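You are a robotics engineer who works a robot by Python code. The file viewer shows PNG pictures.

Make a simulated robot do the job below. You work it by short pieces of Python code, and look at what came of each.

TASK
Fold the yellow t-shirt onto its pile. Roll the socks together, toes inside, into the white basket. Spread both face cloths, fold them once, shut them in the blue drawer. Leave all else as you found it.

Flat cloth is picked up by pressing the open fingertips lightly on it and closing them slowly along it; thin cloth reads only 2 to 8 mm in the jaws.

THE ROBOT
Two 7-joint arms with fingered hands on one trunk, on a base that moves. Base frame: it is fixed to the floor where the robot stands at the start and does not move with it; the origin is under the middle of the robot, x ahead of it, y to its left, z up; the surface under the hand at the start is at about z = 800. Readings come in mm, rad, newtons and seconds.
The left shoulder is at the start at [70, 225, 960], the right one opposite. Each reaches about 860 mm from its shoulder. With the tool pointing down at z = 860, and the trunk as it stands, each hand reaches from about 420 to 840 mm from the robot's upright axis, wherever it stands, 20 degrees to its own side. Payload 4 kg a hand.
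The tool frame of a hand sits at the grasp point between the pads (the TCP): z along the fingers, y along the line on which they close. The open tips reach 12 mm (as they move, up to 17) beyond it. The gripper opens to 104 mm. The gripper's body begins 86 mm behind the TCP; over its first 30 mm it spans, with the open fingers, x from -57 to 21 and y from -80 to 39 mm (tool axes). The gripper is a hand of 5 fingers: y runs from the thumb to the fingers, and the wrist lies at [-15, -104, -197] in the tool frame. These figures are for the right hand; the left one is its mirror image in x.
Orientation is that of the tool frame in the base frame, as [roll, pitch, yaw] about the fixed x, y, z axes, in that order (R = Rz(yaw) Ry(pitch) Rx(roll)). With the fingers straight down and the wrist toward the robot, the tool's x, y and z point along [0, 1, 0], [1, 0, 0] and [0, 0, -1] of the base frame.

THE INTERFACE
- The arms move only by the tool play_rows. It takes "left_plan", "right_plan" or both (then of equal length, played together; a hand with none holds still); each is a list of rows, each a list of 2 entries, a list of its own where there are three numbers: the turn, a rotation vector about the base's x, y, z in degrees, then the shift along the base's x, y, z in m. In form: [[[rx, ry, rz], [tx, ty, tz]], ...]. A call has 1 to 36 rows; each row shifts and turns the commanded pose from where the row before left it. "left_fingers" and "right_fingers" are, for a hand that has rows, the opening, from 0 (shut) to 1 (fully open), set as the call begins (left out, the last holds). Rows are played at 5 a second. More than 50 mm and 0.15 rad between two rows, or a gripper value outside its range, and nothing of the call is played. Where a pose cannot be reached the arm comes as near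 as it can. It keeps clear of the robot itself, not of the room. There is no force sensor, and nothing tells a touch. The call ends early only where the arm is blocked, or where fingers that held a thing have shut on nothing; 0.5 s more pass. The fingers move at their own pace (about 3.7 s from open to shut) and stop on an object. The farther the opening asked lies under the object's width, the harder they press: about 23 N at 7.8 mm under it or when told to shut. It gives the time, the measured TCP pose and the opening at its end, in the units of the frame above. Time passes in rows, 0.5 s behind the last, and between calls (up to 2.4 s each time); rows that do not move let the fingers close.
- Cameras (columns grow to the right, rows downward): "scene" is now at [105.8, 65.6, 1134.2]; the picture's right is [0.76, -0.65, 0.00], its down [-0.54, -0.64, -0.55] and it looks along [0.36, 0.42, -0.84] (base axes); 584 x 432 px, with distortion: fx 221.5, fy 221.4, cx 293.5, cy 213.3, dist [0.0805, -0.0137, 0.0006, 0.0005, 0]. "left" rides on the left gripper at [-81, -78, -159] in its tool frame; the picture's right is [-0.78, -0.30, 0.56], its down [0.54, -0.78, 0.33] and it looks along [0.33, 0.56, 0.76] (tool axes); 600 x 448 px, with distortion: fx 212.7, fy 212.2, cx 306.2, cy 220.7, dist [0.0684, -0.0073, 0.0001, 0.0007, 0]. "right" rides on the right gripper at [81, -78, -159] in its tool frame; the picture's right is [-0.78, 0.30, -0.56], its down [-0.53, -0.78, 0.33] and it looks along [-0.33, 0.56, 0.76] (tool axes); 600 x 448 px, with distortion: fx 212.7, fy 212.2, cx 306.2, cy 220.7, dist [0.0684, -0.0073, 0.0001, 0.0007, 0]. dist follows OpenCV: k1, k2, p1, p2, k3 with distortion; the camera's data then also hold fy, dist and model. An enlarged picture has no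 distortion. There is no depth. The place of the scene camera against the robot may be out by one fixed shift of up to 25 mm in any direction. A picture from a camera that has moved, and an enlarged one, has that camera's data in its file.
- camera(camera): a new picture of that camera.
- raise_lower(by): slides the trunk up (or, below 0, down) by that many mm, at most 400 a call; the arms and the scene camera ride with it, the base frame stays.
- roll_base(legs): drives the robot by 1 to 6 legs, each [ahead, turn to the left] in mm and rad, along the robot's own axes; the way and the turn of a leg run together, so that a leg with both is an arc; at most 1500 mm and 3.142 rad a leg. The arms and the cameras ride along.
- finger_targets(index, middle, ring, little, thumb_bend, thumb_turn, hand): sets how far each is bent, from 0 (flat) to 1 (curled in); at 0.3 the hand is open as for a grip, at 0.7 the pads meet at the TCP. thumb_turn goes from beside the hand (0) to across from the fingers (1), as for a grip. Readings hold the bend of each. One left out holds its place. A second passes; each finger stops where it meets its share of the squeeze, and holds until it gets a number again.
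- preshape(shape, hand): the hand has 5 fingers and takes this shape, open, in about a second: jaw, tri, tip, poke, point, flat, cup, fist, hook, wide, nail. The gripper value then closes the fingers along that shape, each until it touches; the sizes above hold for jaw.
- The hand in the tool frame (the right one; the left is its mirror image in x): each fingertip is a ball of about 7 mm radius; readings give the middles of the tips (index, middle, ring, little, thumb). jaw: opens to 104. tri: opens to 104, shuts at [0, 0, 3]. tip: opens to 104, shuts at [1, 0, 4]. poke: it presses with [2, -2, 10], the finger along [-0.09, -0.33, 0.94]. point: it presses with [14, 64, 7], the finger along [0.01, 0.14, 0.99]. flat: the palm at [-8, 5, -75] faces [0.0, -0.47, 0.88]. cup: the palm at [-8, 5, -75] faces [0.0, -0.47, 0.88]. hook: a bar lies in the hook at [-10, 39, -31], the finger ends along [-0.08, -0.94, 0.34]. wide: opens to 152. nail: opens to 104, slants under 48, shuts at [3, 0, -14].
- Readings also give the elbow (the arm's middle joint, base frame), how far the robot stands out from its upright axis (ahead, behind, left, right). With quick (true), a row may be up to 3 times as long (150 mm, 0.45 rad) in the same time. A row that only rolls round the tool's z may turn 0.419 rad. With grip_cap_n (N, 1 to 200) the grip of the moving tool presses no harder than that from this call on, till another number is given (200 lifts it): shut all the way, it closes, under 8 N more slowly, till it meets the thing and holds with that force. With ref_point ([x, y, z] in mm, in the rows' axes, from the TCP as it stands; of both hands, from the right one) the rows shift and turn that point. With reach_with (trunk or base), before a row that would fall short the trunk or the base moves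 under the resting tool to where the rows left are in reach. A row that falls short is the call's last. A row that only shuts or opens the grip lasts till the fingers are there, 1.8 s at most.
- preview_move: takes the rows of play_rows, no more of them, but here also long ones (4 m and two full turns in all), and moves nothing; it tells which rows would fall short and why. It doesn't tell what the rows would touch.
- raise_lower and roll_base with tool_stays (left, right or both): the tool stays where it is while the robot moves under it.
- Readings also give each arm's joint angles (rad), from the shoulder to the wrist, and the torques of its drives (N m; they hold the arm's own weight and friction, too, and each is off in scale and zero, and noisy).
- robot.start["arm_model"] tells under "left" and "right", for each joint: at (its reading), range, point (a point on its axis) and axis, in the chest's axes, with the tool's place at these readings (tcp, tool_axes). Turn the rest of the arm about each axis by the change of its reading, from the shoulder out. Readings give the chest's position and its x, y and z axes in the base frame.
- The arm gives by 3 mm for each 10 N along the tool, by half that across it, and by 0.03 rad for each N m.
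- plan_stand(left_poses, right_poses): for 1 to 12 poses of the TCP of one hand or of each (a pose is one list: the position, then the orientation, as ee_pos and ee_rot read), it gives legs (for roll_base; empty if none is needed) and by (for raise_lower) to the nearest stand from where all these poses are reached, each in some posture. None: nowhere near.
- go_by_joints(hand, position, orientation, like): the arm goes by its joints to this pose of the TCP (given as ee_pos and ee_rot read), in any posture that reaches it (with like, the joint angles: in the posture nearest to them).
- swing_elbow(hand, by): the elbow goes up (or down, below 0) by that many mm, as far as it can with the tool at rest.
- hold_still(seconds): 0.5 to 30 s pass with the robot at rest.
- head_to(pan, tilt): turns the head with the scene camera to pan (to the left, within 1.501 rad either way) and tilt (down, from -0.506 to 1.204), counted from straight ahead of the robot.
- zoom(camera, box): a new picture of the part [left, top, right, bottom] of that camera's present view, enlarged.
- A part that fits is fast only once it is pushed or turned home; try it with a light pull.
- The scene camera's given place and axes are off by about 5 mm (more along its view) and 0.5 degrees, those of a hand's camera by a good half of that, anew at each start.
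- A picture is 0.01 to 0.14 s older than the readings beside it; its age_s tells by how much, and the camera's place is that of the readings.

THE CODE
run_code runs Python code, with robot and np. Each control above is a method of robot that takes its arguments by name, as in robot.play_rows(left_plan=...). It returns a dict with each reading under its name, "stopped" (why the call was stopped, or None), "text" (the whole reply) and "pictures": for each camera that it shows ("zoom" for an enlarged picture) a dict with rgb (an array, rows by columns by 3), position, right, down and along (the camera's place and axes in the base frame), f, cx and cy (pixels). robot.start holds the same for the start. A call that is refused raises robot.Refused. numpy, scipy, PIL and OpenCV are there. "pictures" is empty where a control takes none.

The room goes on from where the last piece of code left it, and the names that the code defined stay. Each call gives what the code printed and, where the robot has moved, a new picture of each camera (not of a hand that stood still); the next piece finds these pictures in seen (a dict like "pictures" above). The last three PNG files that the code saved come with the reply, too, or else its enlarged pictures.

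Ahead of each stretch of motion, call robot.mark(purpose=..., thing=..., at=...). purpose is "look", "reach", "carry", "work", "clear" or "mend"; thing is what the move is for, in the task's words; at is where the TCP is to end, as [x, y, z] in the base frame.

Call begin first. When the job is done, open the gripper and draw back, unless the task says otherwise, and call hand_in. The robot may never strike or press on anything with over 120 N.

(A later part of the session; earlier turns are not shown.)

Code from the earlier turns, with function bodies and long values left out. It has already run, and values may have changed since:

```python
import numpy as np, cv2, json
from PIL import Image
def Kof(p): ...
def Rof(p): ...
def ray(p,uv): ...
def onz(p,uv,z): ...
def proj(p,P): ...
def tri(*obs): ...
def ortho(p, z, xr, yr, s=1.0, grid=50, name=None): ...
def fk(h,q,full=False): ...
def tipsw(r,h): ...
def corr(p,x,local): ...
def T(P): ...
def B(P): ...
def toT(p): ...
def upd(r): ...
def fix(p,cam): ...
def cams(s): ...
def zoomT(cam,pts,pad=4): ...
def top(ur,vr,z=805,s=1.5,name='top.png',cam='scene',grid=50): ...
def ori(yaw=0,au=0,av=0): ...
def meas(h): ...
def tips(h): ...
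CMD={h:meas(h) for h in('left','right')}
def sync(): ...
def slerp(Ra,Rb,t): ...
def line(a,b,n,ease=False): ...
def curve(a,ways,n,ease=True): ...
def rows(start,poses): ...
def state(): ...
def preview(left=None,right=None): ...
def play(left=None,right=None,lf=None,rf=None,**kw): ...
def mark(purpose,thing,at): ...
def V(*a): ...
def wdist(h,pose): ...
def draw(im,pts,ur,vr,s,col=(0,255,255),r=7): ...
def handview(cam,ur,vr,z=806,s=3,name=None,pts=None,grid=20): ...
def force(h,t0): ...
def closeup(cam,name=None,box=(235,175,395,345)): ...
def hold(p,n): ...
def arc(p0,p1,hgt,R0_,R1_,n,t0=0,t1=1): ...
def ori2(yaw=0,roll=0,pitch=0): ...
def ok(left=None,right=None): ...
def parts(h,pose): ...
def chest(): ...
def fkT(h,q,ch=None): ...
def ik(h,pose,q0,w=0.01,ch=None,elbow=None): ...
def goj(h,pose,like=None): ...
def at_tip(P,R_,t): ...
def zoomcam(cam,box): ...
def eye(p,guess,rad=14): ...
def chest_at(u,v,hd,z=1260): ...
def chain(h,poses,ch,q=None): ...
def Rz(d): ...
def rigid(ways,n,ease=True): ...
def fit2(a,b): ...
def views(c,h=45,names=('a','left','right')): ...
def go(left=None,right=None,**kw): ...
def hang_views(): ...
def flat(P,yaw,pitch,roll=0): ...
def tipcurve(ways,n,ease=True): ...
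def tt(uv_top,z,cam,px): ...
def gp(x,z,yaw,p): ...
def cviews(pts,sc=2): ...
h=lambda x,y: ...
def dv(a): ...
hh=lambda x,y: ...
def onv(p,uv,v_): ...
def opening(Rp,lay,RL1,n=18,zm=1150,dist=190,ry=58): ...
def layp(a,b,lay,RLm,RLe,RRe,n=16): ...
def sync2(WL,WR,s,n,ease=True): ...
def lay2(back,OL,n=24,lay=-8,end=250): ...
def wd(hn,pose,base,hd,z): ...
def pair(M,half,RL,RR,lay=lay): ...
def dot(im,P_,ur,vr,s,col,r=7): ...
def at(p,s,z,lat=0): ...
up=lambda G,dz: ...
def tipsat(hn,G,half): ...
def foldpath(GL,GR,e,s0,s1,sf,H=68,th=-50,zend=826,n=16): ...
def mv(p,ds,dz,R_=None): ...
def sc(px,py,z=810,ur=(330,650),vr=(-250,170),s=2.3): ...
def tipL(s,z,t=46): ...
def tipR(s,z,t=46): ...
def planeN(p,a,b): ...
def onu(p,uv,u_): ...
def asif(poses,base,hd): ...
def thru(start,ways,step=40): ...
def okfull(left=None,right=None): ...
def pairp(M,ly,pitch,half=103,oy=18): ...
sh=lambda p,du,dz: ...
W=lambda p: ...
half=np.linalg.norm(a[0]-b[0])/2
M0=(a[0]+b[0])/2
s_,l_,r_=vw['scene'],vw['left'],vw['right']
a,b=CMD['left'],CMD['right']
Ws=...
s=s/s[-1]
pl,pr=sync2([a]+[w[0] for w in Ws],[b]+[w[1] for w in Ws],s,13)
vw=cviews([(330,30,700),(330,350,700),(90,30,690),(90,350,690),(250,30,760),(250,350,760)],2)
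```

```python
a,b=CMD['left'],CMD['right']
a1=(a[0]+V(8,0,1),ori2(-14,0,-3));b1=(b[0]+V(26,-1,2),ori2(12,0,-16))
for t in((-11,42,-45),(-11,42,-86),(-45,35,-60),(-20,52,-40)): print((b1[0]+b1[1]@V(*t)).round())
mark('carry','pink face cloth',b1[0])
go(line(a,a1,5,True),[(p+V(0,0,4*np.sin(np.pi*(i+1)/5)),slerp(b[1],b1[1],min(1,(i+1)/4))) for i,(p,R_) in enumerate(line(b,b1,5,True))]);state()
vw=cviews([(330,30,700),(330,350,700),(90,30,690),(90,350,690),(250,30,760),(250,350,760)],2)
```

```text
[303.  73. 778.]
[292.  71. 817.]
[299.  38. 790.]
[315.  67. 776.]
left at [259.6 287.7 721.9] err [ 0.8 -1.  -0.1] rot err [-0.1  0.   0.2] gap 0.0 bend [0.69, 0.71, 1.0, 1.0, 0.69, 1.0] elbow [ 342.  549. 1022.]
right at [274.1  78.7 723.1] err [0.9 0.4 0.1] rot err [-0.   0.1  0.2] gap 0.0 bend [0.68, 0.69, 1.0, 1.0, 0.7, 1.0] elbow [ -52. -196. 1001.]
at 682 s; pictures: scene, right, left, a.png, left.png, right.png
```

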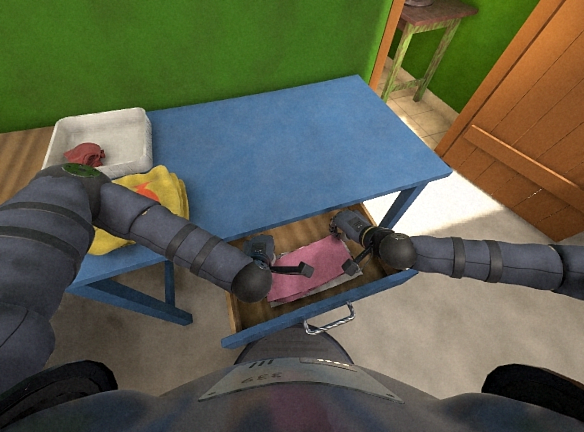

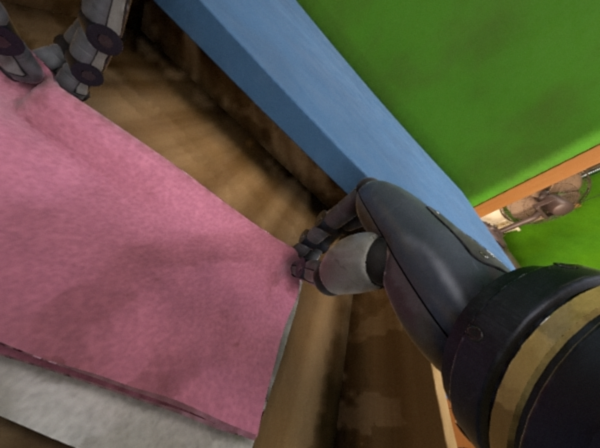

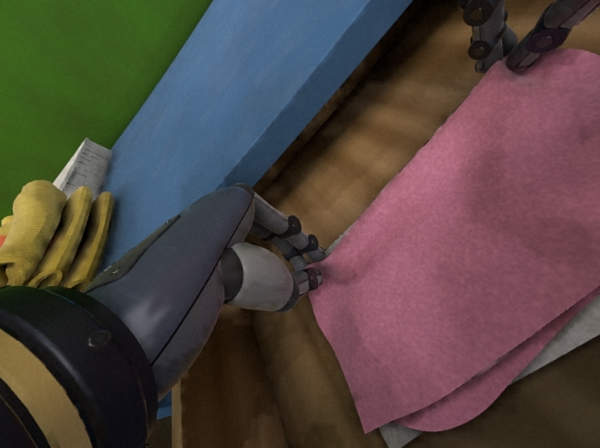

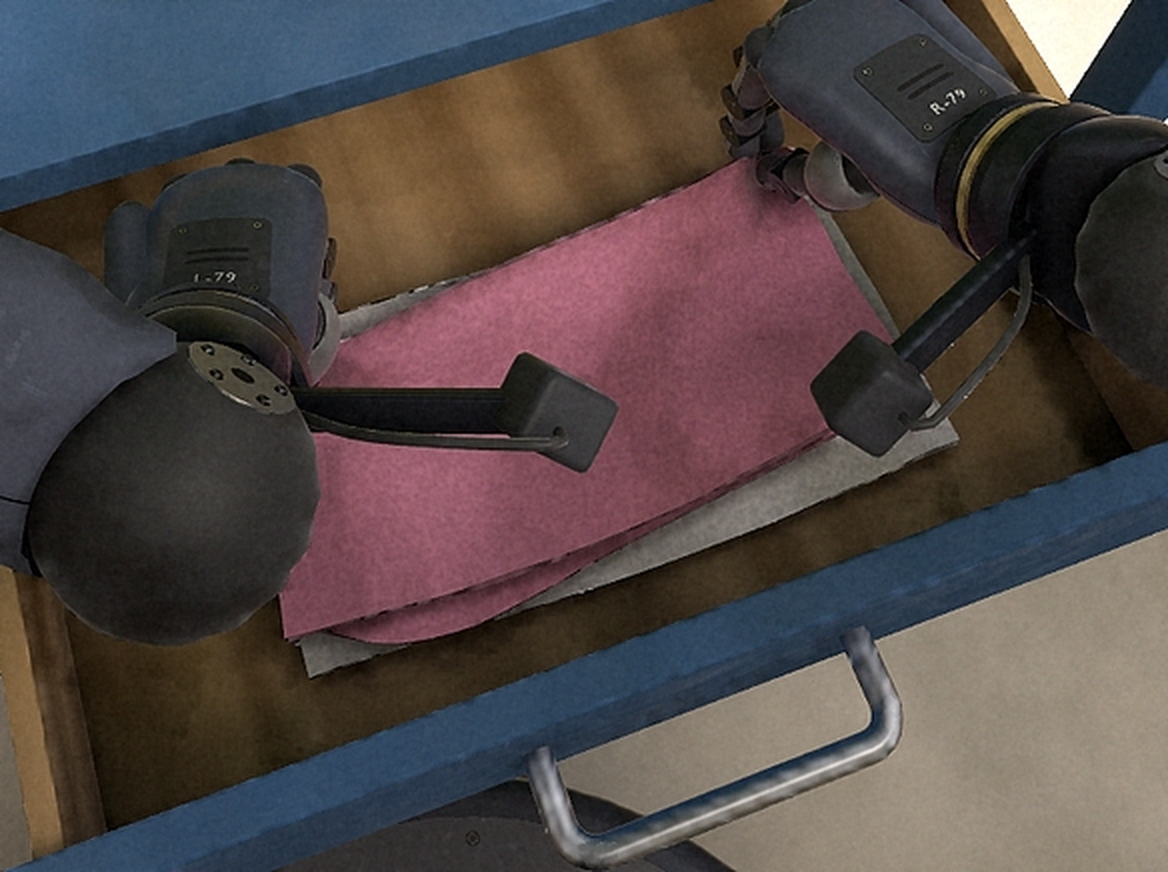

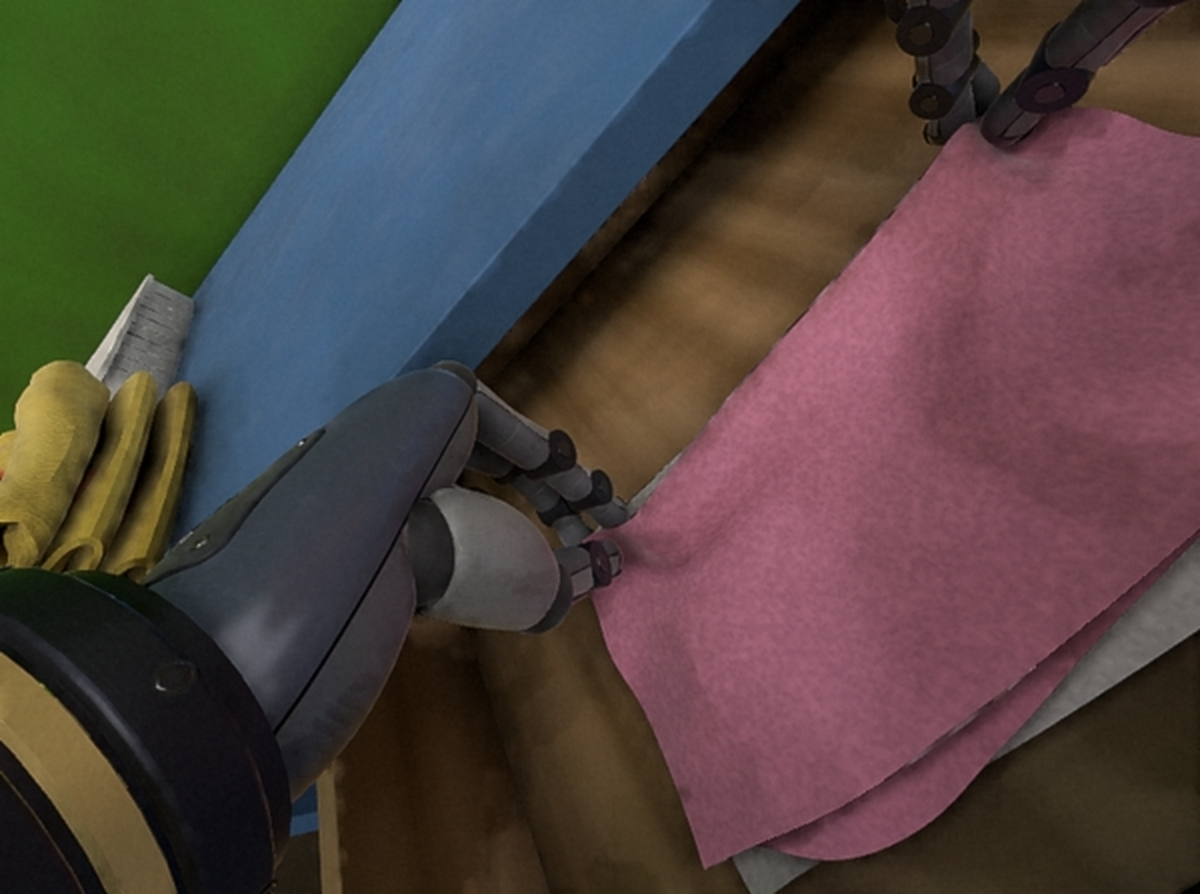

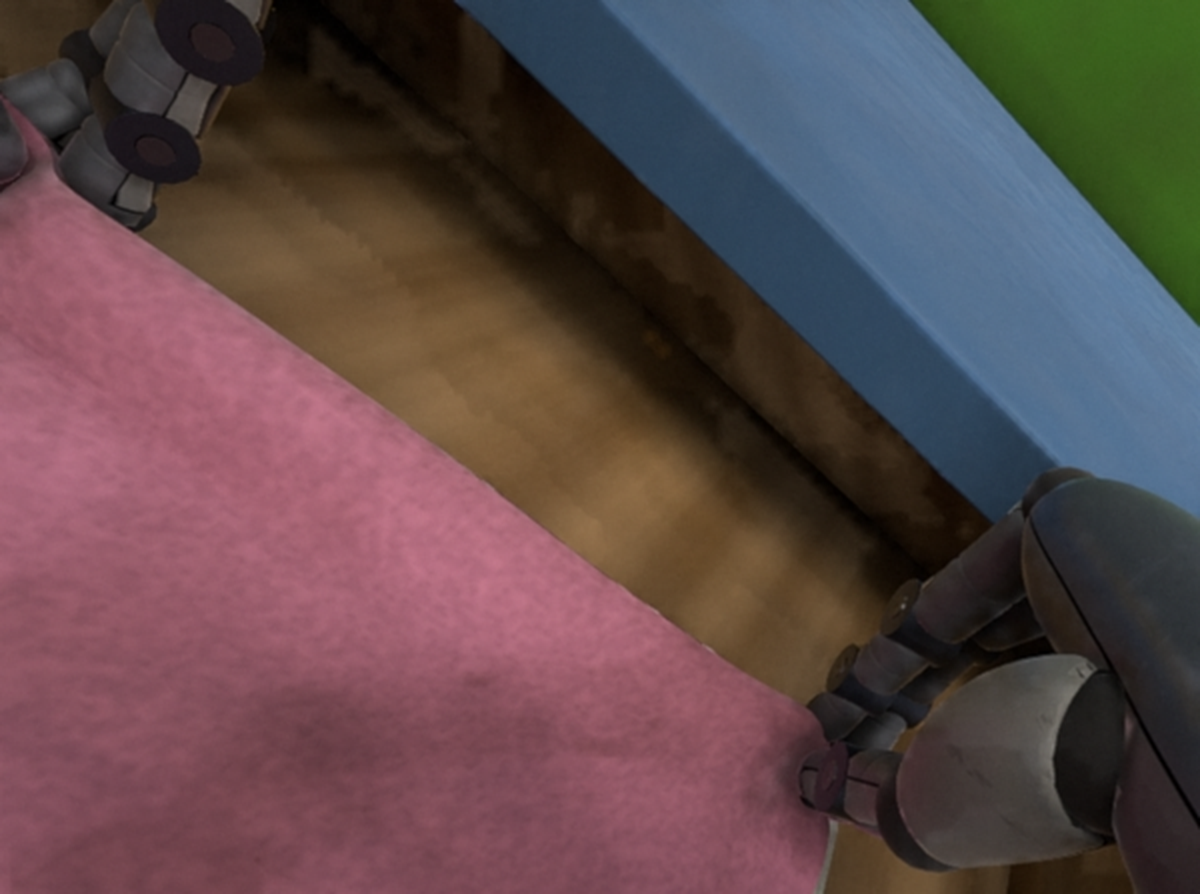

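```python
a,b=CMD['left'],CMD['right']
pl,pr=sync2([a,sh(a,1,4),sh(a,1,14),sh(a,-4,50),(V(250,330,860),ori2(-22,0,0))],[b,sh(b,-1,5),sh(b,-2,15),sh(b,-10,50),(V(235,60,850),ori2(15,0,-16))],[0,.26,.46,.68,1],11,ease=False)
mark('clear','pink face cloth',pl[-1][0])
go(pl,pr,lf=0.22,rf=0.22);state()
vw=cviews([(310,30,700),(310,350,700),(100,30,690),(100,350,690)],2)
```

```text
['left hand would fall short: row 10, 11 (row 10: joint 4 at its end (1 is at the shoulder); short by 6.0 mm and 0.0 rad; the last pose is in reach with the trunk moved by ']
Traceback (most recent call last):
  File "code243", line 4, in <module>
    go(pl,pr,lf=0.22,rf=0.22);state()
    ~~^^^^^^^^^^^^^^^^^^^^^^^
  File "code87", line 4, in go
    if o!=['every row is in reach']: print(o);raise RuntimeError('not in reach')
                                              ^^^^^^^^^^^^^^^^^^^^^^^^^^^^^^^^^^
RuntimeError: not in reach
at 682 s; pictures: scene
```

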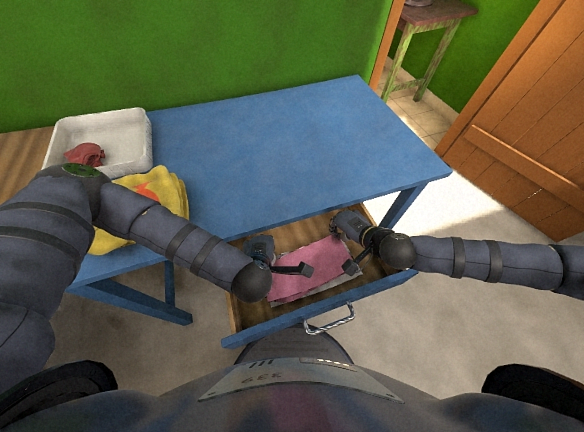

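```python
pl,pr=sync2([a,sh(a,1,4),sh(a,1,14),sh(a,-4,50),(V(258,292,835),ori2(-16,0,0)),(V(320,320,880),ori2(-20,0,0))],[b,sh(b,-1,5),sh(b,-2,15),sh(b,-10,50),(V(250,70,820),b[1]),(V(235,60,850),ori2(15,0,-16))],[0,.22,.4,.58,.8,1],13,ease=False)
mark('clear','pink face cloth',pl[-1][0])
go(pl,pr,lf=0.22,rf=0.22);state()
vw=cviews([(310,30,700),(310,350,700),(100,30,690),(100,350,690)],2)
```

```text
left at [320.6 320.3 880.4] err [0.6 0.3 0.4] rot err [ 0.2  0.2 -0.2] gap 24.1 bend [0.61, 0.61, 0.95, 0.96, 0.61, 1.0] elbow [ 336.  654. 1138.]
right at [235.7  60.1 850.2] err [0.7 0.1 0.2] rot err [-0.1 -0.1 -0.4] gap 25.3 bend [0.62, 0.61, 0.95, 0.96, 0.6, 1.0] elbow [-105. -225. 1082.]
at 685 s; pictures: scene, right, left, a.png, left.png, right.png
```

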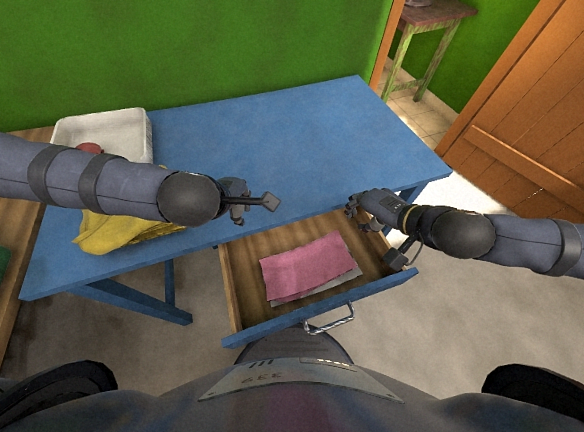

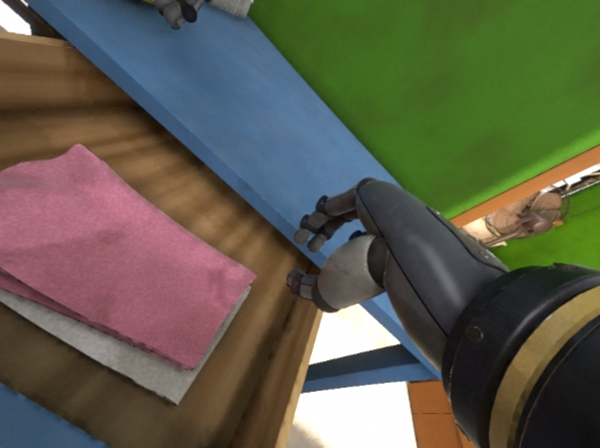

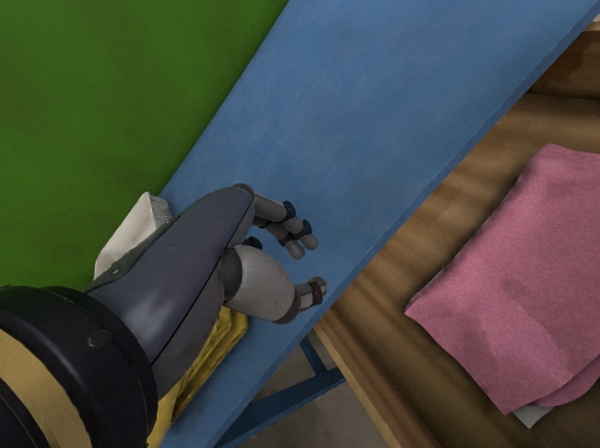

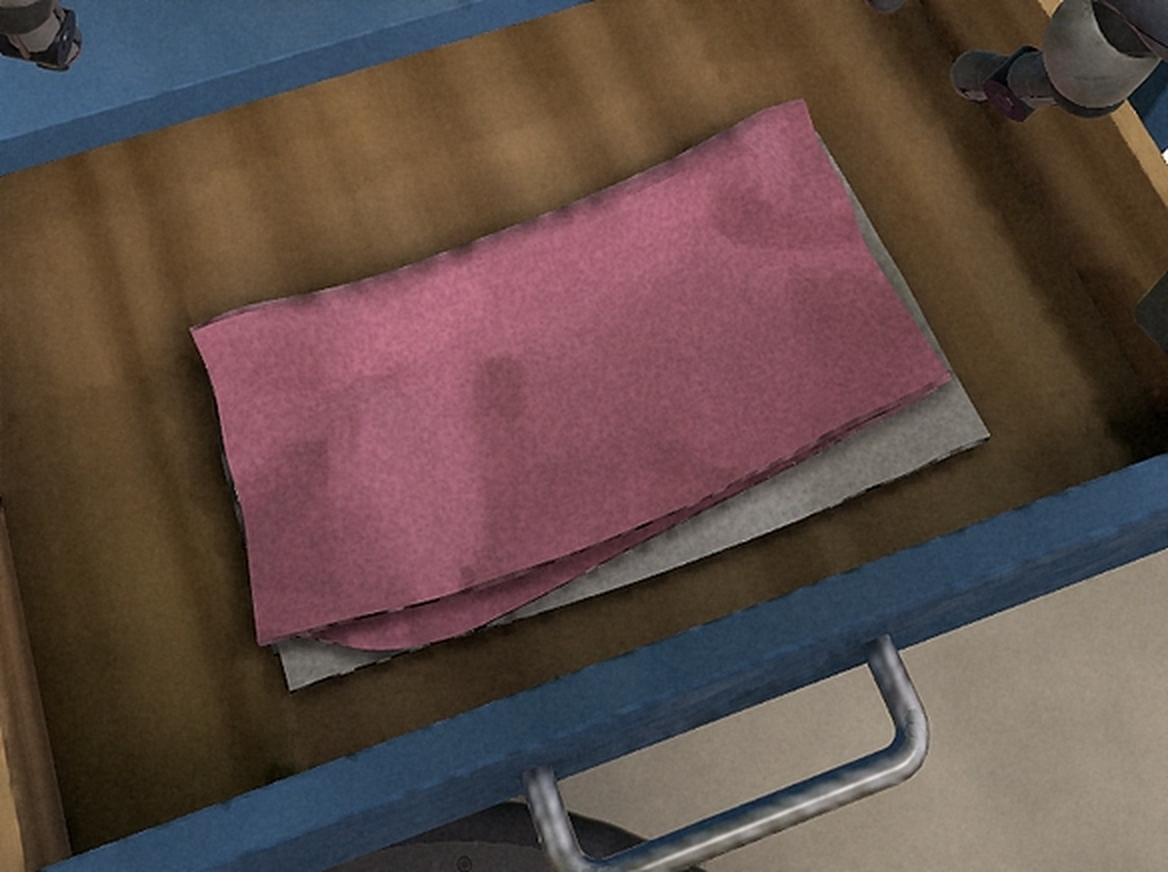

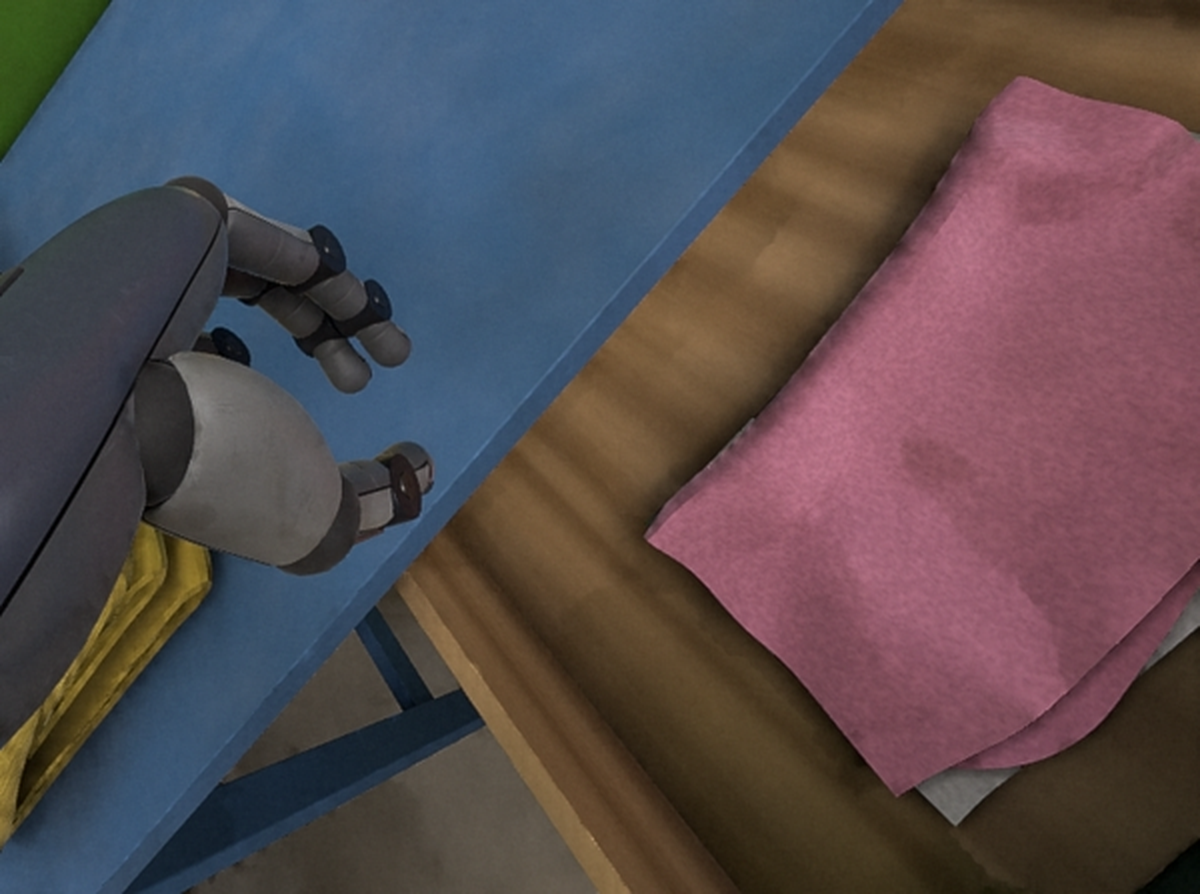

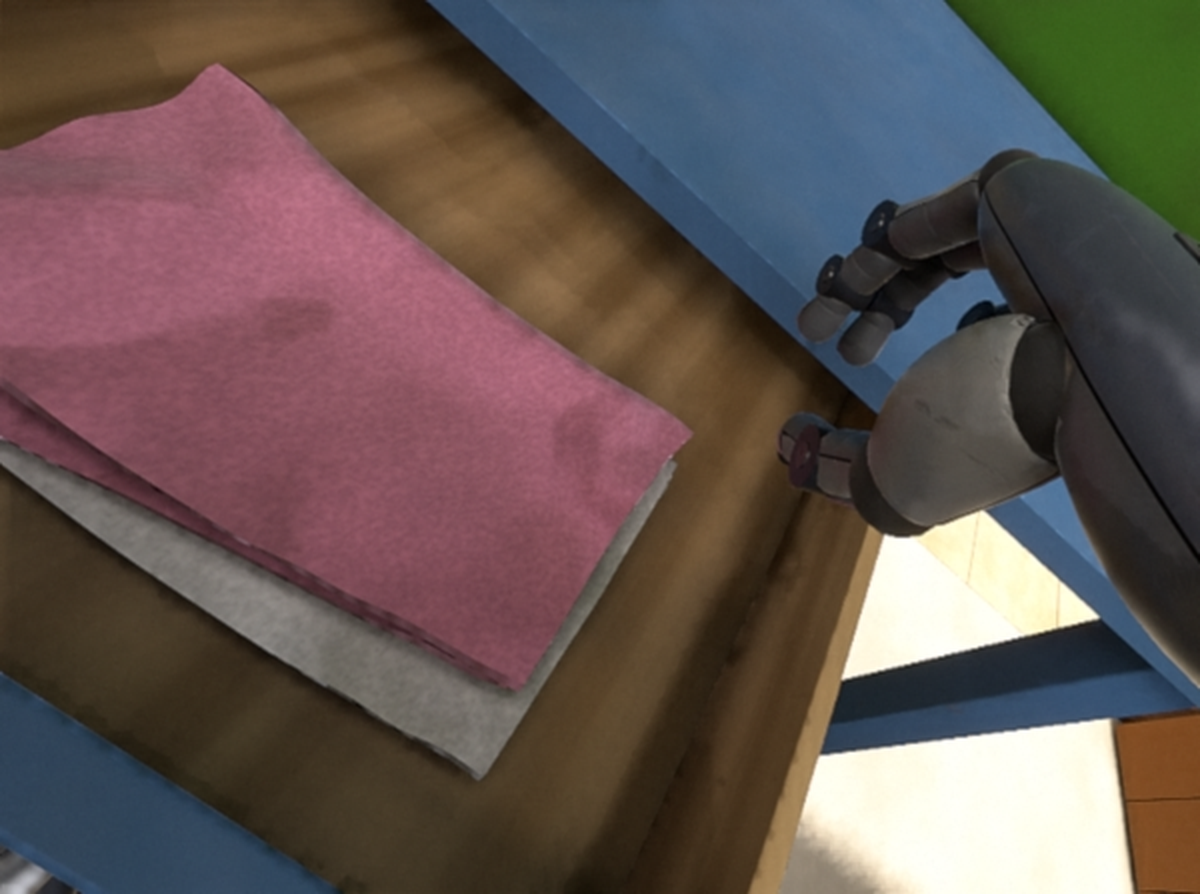

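```python
vw=cviews([(130,350,690),(130,230,690),(270,350,730),(270,240,730)],2)
s_,l_,r_=vw['scene'],vw['left'],vw['right']
def boost(p,name):
    im=p['rgb'].astype(float);im=np.clip((im/im.max())**0.6*255,0,255).astype(np.uint8)
    Image.fromarray(im).resize((im.shape[1]*2,im.shape[0]*2),Image.LANCZOS).save(name)
boost(s_,'a.png');boost(l_,'left.png');boost(r_,'right.png')
```

```text
at 685 s; pictures: a.png, left.png, right.png
```

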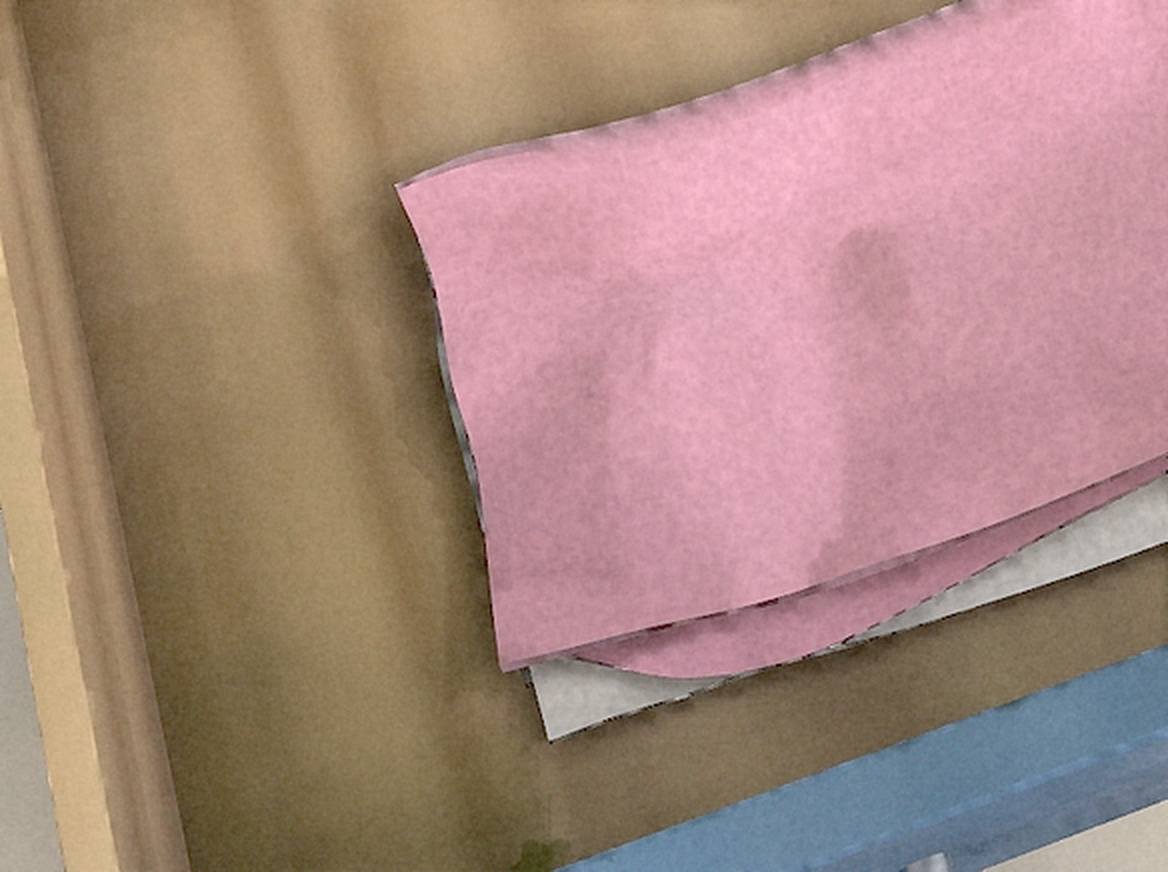

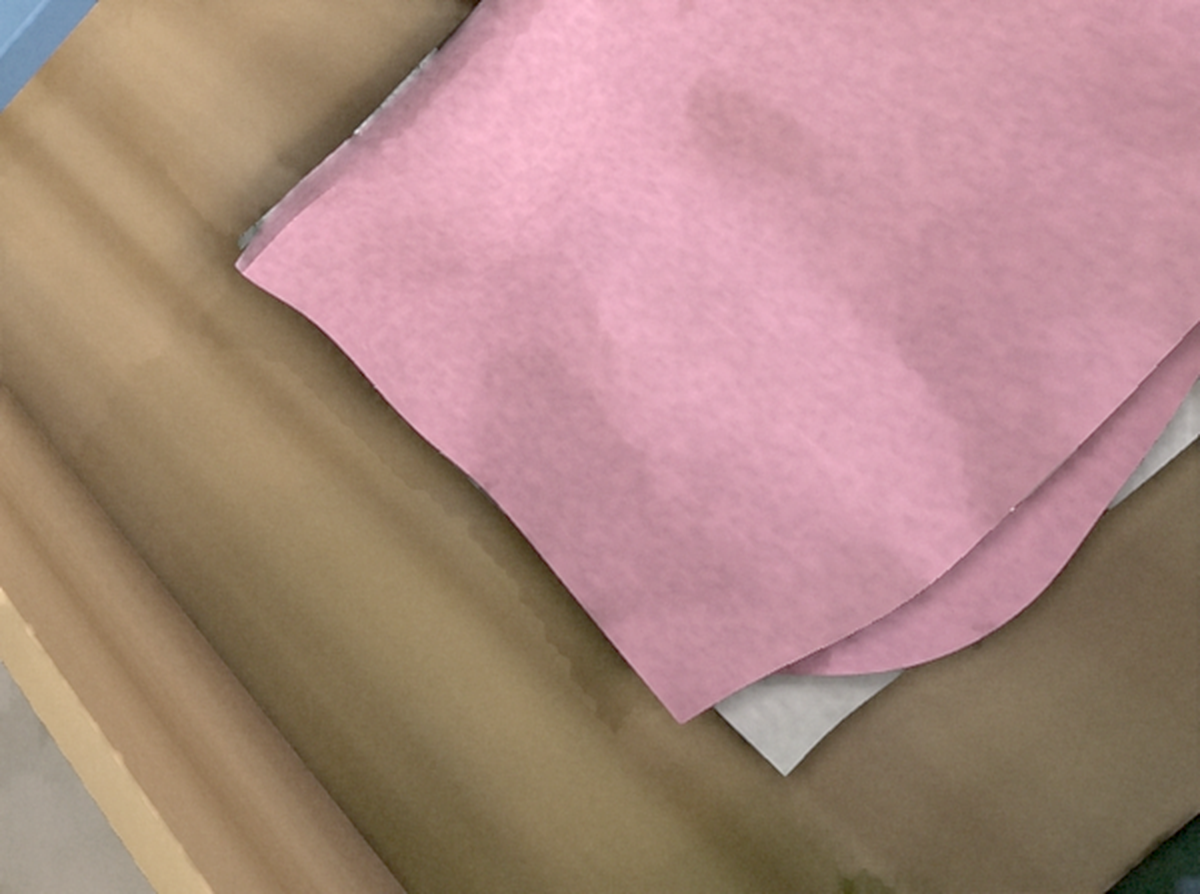

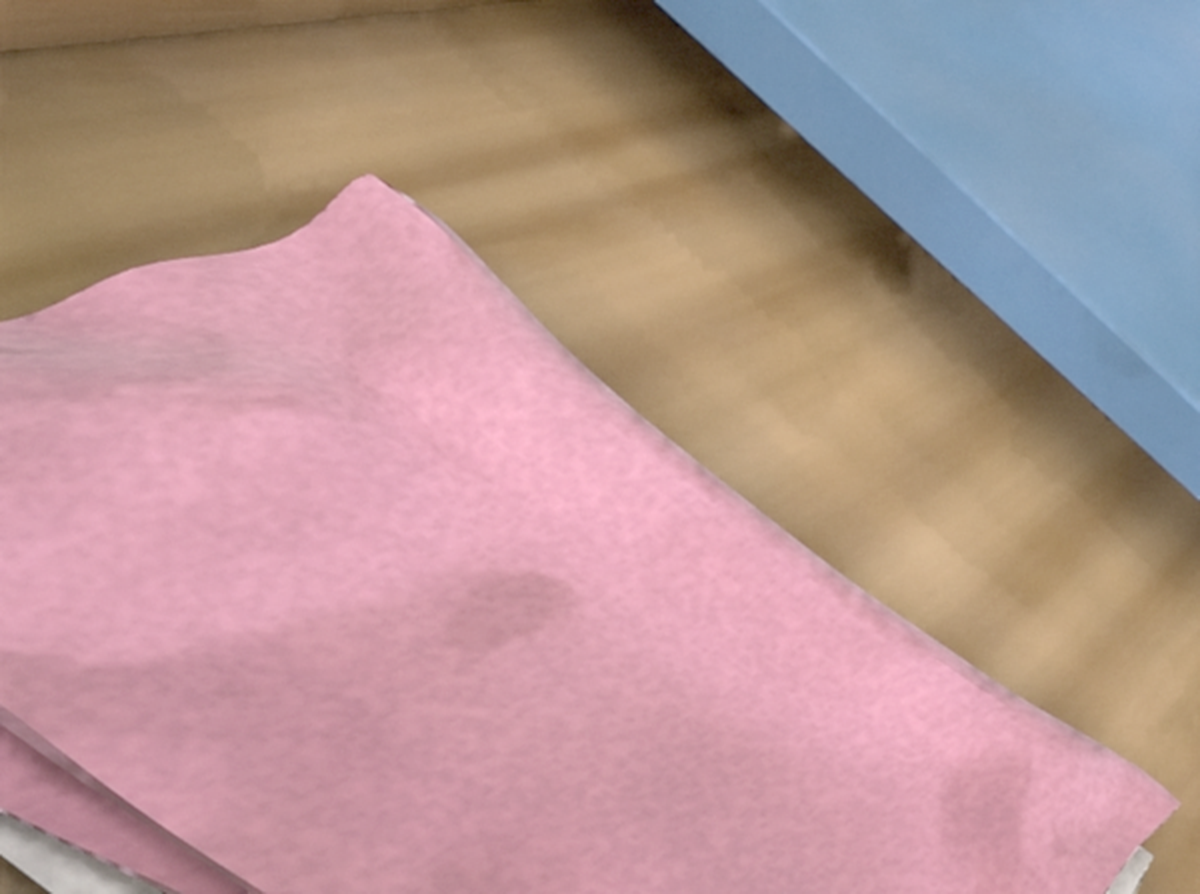

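```python
print('top near-left',tri((s_,hh(500,668)),(l_,hh(682,722))),'top far-left',tri((s_,hh(397,187)),(l_,hh(237,266)),(r_,hh(368,176))),'white nl',tri((s_,hh(550,739)),(l_,hh(785,775))))
def curve3(pa,pts_a,pb,pts_b):
    out=[]
    tb=np.linspace(0,len(pts_b)-1,200);pb_=np.c_[np.interp(tb,range(len(pts_b)),[p[0] for p in pts_b]),np.interp(tb,range(len(pts_b)),[p[1] for p in pts_b])]
    for q in pts_a:
        c=[tri((pa,hh(*q)),(pb,hh(*w))) for w in pb_];i=int(np.argmin([x[1][0] for x in c]));out.append((c[i][0].round().tolist(),c[i][1][0]))
    return out
print('lower hem',curve3(s_,[(575,657),(630,670),(690,678),(780,665),(880,628),(1000,560)],l_,[(770,674),(850,675),(910,667),(980,640),(1050,585),(1105,513),(1160,440),(1199,378)]))
print('upper hem',curve3(s_,[(575,652),(690,625),(800,597),(900,562),(1050,510)],l_,[(682,722),(780,671),(860,629),(940,577),(1015,510),(1100,425),(1199,321)]))
```

```text
top near-left (array([154.5, 322.1, 699.5]), [1.7, 1.7]) top far-left (array([265. , 316.4, 719. ]), [1.2, 2.0, 0.8]) white nl (array([138.3, 316.1, 691. ]), [1.5, 1.5])
lower hem [([151.0, 304.0, 699.0], 3.4), ([147.0, 296.0, 693.0], 0.1), ([140.0, 284.0, 695.0], 0.1), ([136.0, 264.0, 697.0], 0.1), ([136.0, 240.0, 695.0], 0.1), ([141.0, 209.0, 697.0], 0.0)]
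upper hem [([152.0, 307.0, 702.0], 0.0), ([149.0, 281.0, 706.0], 0.1), ([147.0, 256.0, 704.0], 0.0), ([147.0, 232.0, 703.0], 0.2), ([148.0, 195.0, 698.0], 0.6)]
at 685 s; pictures: none, as the robot has not moved
```

```python
Rp_=ori2(15,0,-42)
off=max((Rp_@V(*t))[0] for t in((6,7,4),(-11,7,4)))+7;print('lead',off)
PS=(V(85.5-off-14,165,752),Rp_)
for ws in([(V(165,85,822),ori2(22,0,-44)),(V(80,130,808),ori2(20,0,-46)),(V(52,158,785),ori2(16,0,-44)),PS],
          [(V(175,70,818),ori2(28,0,-48)),(V(80,125,805),ori2(24,0,-50)),(V(52,158,785),ori2(16,0,-46)),PS]):
    pr=curve(CMD['right'],ws,13);push=line(PS,(V(319.5-off-12,165,752),Rp_),14,True)
    o=ok(right=pr+push);print(o,[wdist('right',p) for p in pr+push],parts('right',PS))
    if o==['every row is in reach']: break
mark('reach','blue drawer',PS[0])
go(right=pr,rf=0);state()
vw=cviews([(20,100,700),(20,280,700),(130,100,790),(130,280,790)],2)
```

```text
lead 17.457091088709554
['every row is in reach'] [214, 215, 220, 230, 246, 267, 267, 266, 270, 274, 283, 293, 305, 302, 299, 297, 295, 294, 294, 296, 300, 304, 310, 316, 322, 328, 332] {'cam': array([-126.,  201.,  818.]), 'wrist': array([-196.,   82.,  839.])}
left at [320.5 319.8 880.2] err [ 0.5 -0.2  0.2] rot err [ 0.2  0.2 -0.1] gap 24.1 bend [0.61, 0.61, 0.95, 0.96, 0.61, 1.0] elbow [ 337.  654. 1138.]
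right at [ 55.  165.2 751.2] err [ 1.   0.2 -0.8] rot err [ 0.2 -0.   0. ] gap 0.0 bend [0.7, 0.71, 0.99, 1.0, 0.71, 1.0] elbow [-196. -175.  970.]
left 628 is not a number from 0 to 600
at 688 s; pictures: scene, right, a.png, right.png
```

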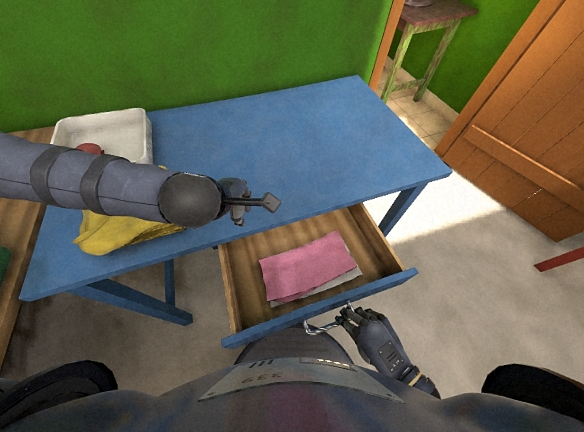

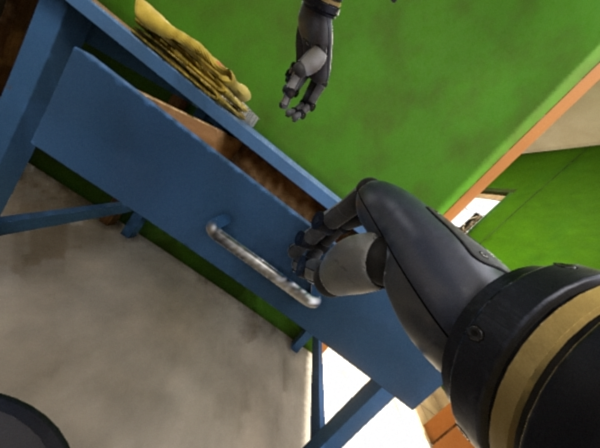

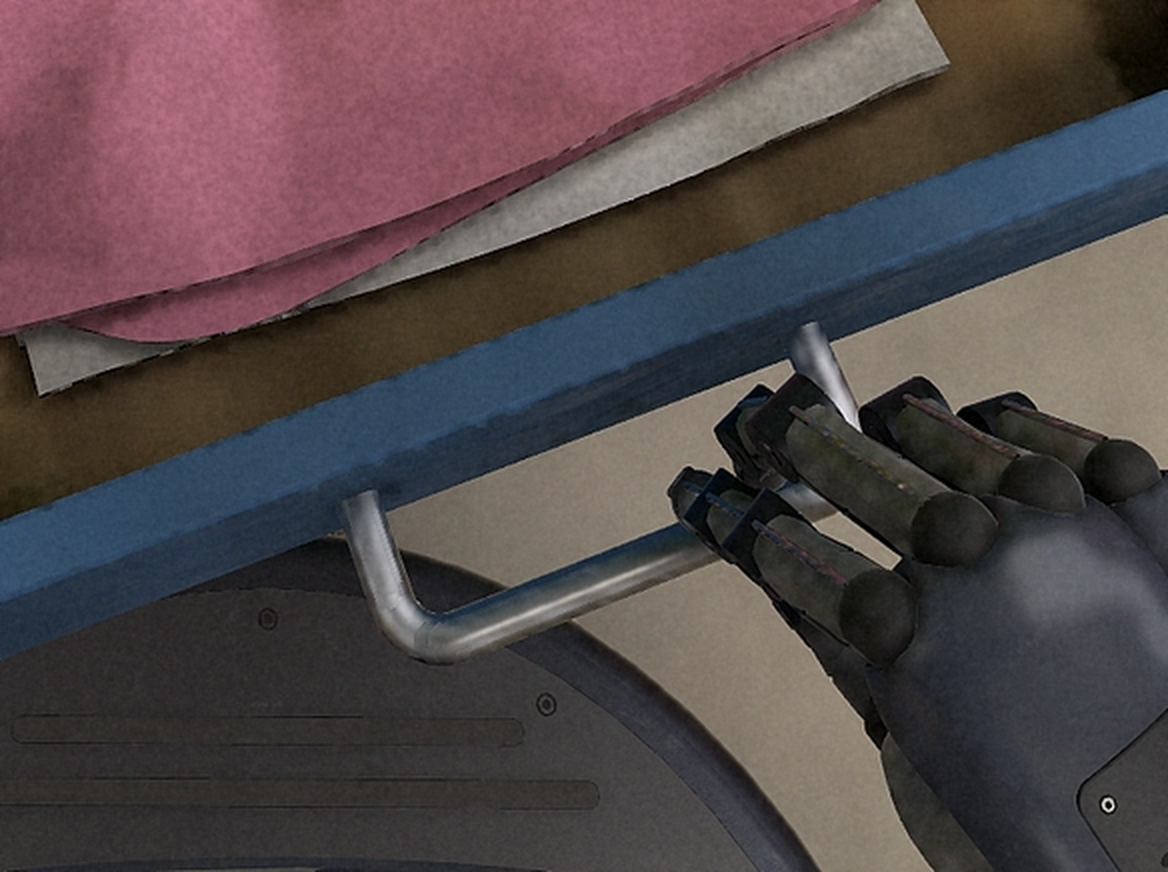

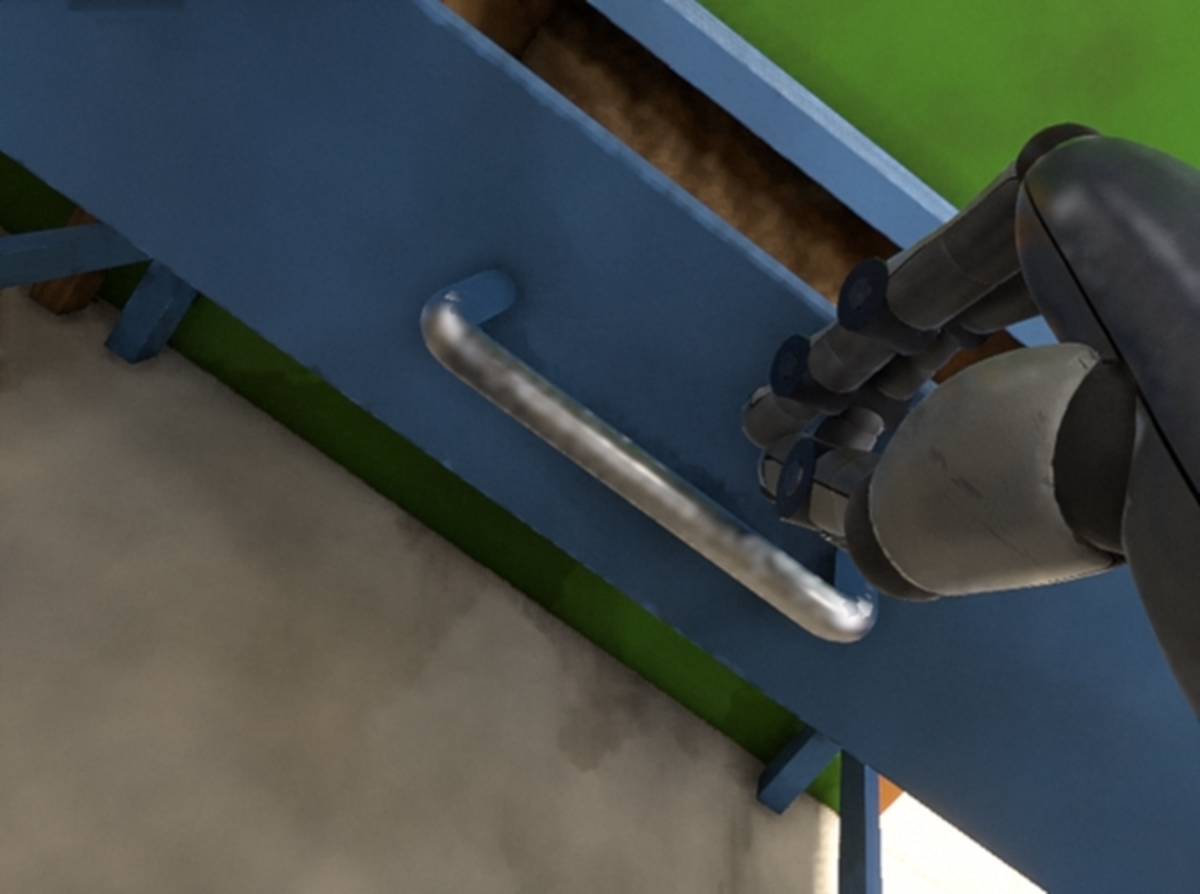

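```python
state()
print(len(push))
print(push[0], push[-1])
print(CMD['right'])
import inspect
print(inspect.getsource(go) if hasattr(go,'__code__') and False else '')
```

```text
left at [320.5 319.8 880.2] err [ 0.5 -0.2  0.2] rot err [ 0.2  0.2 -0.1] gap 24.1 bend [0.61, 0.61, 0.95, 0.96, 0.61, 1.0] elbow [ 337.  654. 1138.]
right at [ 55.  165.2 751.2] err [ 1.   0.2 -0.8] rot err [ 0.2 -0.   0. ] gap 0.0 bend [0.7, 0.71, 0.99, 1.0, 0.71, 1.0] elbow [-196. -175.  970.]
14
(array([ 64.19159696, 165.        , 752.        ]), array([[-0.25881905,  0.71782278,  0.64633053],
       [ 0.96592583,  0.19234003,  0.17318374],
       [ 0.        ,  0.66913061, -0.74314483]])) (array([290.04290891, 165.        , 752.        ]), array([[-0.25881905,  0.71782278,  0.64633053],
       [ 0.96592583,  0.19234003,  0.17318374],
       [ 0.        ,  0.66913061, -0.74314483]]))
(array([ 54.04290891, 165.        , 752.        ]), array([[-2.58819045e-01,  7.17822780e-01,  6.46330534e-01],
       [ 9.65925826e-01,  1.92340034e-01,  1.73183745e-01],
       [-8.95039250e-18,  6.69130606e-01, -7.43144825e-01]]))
at 688 s; pictures: none, as the robot has not moved
```

```python
print([round(p[0][0],1) for p in push])
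mark('work','blue drawer',(290,165,752))
r=go(right=push)
state()
```

```text
[np.float64(64.2), np.float64(77.4), np.float64(93.3), np.float64(111.2), np.float64(130.6), np.float64(151.1), np.float64(172.0), np.float64(193.0), np.float64(213.5), np.float64(232.9), np.float64(250.8), np.float64(266.6), np.float64(279.9), np.float64(290.0)]
left at [319.7 320.1 880.4] err [-0.3  0.1  0.4] rot err [ 0.2  0.  -0.1] gap 24.1 bend [0.61, 0.61, 0.95, 0.96, 0.61, 1.0] elbow [ 337.  654. 1138.]
right at [287.2 167.2 752.4] err [-2.8  2.2  0.4] rot err [ 0.3 -0.   0.3] gap 0.0 bend [0.71, 0.73, 0.99, 1.0, 0.68, 1.0] elbow [ -70. -152.  926.]
at 691 s; pictures: scene, right
```

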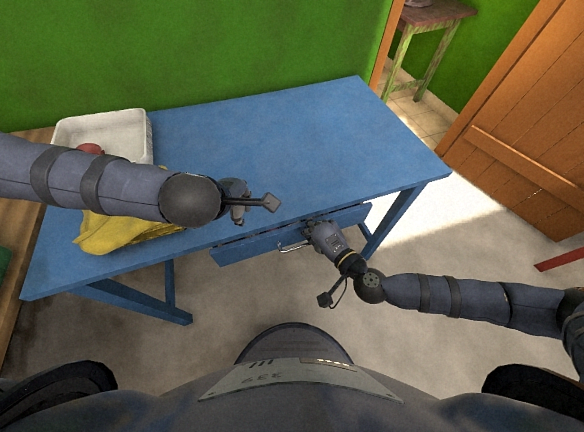

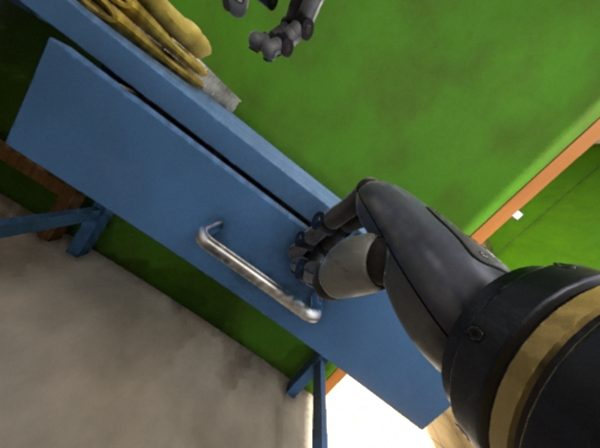

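```python
print(tips('right'))
z1=robot.zoom(camera='right',box=[180,130,460,340])
z2=robot.zoom(camera='scene',box=[195,170,395,318])
z3=robot.zoom(camera='right',box=[0,0,240,180])
```

```text
[[288.98794763 175.72433232 750.75132876]
 [290.10216177 157.68816787 749.50421256]
 [250.11229887 130.59517268 793.1701086 ]
 [248.14231662 117.70028821 797.62781254]
 [282.10673555 167.03632341 745.08322313]]
at 691 s; pictures: 1576_zoom.png, 1577_zoom.png, 1578_zoom.png
```

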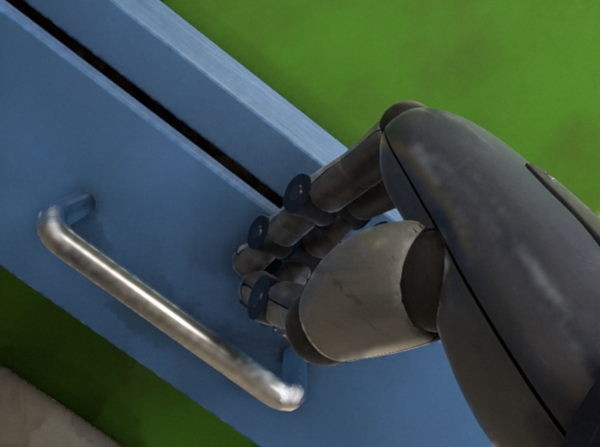

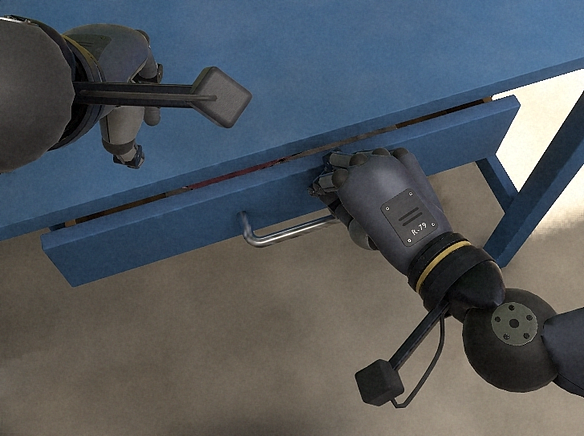

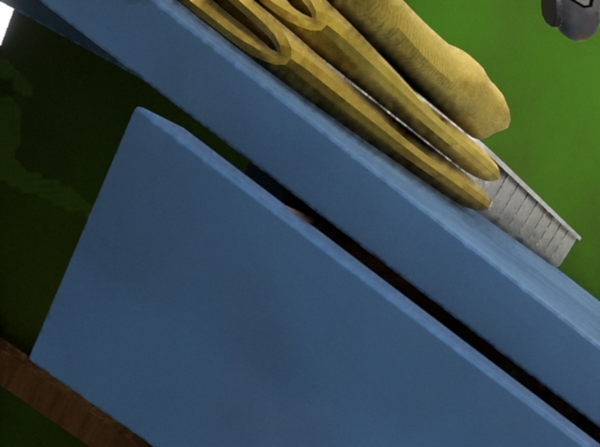

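```python
import inspect
Z1=z1['pictures']['zoom'];Z2=z2['pictures']['zoom'];Z3=z3['pictures']['zoom']
print('bar left bend',tri((Z1,(52,232)),(Z2,(251,240))))
print('post foot',tri((Z1,(90,205)),(Z2,(242,213))))
print('front top-left',tri((Z3,(137,110)),(Z2,(41,240))))
print('front bottom-left',tri((Z3,(31,357)),(Z2,(72,287))))
print('front top L/R on z772',onz(Z2,(41,240),772),onz(Z2,(521,106),772),onz(Z2,(515,96),772),onz(Z3,(137,110),772))
print('table edge',onz(Z2,(0,227),800),onz(Z2,(583,63),800))
print('bar on z722',onz(Z2,(262,242),722),onz(Z2,(320,224),722),onz(Z1,(150,308),722))
```

```text
bar left bend (array([148.8, 329.9, 725.2]), [0.3, 0.3])
post foot (array([173.9, 341.2, 729.9]), [0.4, 0.4])
front top-left (array([109.4, 508.1, 775. ]), [4.9, 4.9])
front bottom-left (array([104.1, 503.9, 681.7]), [1.1, 1.1])
front top L/R on z772 [115.60290659 508.76938896 772.        ] [290.91050195  72.98346677 772.        ] [302.82060083  77.54177697 772.        ] [107.95500789 519.49488168 772.        ]
table edge [113.39675173 534.17509309 800.        ] [327.13785255  16.72115376 800.        ]
bar on z722 [149.06508674 319.38285938 722.        ] [171.84019728 265.02106912 722.        ] [168.95052834 288.38038907 722.        ]
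at 691 s; pictures: none, as the robot has not moved
```

```python
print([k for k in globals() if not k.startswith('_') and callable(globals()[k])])
print(V(0,0,0),V(1,0,0),V(0,1,0))
print(meas('right')[0], r.get('right_ee_pos') if isinstance(r,dict) else None)
```

```text
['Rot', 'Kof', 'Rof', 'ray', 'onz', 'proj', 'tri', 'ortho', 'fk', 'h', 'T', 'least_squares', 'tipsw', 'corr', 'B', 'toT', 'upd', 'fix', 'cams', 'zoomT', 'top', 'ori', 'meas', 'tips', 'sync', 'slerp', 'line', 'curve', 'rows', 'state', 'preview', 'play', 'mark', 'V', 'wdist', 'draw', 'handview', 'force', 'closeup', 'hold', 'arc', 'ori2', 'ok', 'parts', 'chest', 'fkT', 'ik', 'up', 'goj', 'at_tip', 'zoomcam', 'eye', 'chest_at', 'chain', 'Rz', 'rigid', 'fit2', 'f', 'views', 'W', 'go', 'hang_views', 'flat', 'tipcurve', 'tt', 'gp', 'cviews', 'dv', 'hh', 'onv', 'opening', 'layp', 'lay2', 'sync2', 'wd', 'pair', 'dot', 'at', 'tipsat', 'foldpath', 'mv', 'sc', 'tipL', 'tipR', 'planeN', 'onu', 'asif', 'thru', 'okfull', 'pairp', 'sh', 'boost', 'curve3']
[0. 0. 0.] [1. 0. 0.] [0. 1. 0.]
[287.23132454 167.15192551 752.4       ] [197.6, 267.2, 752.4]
at 691 s; pictures: none, as the robot has not moved
```

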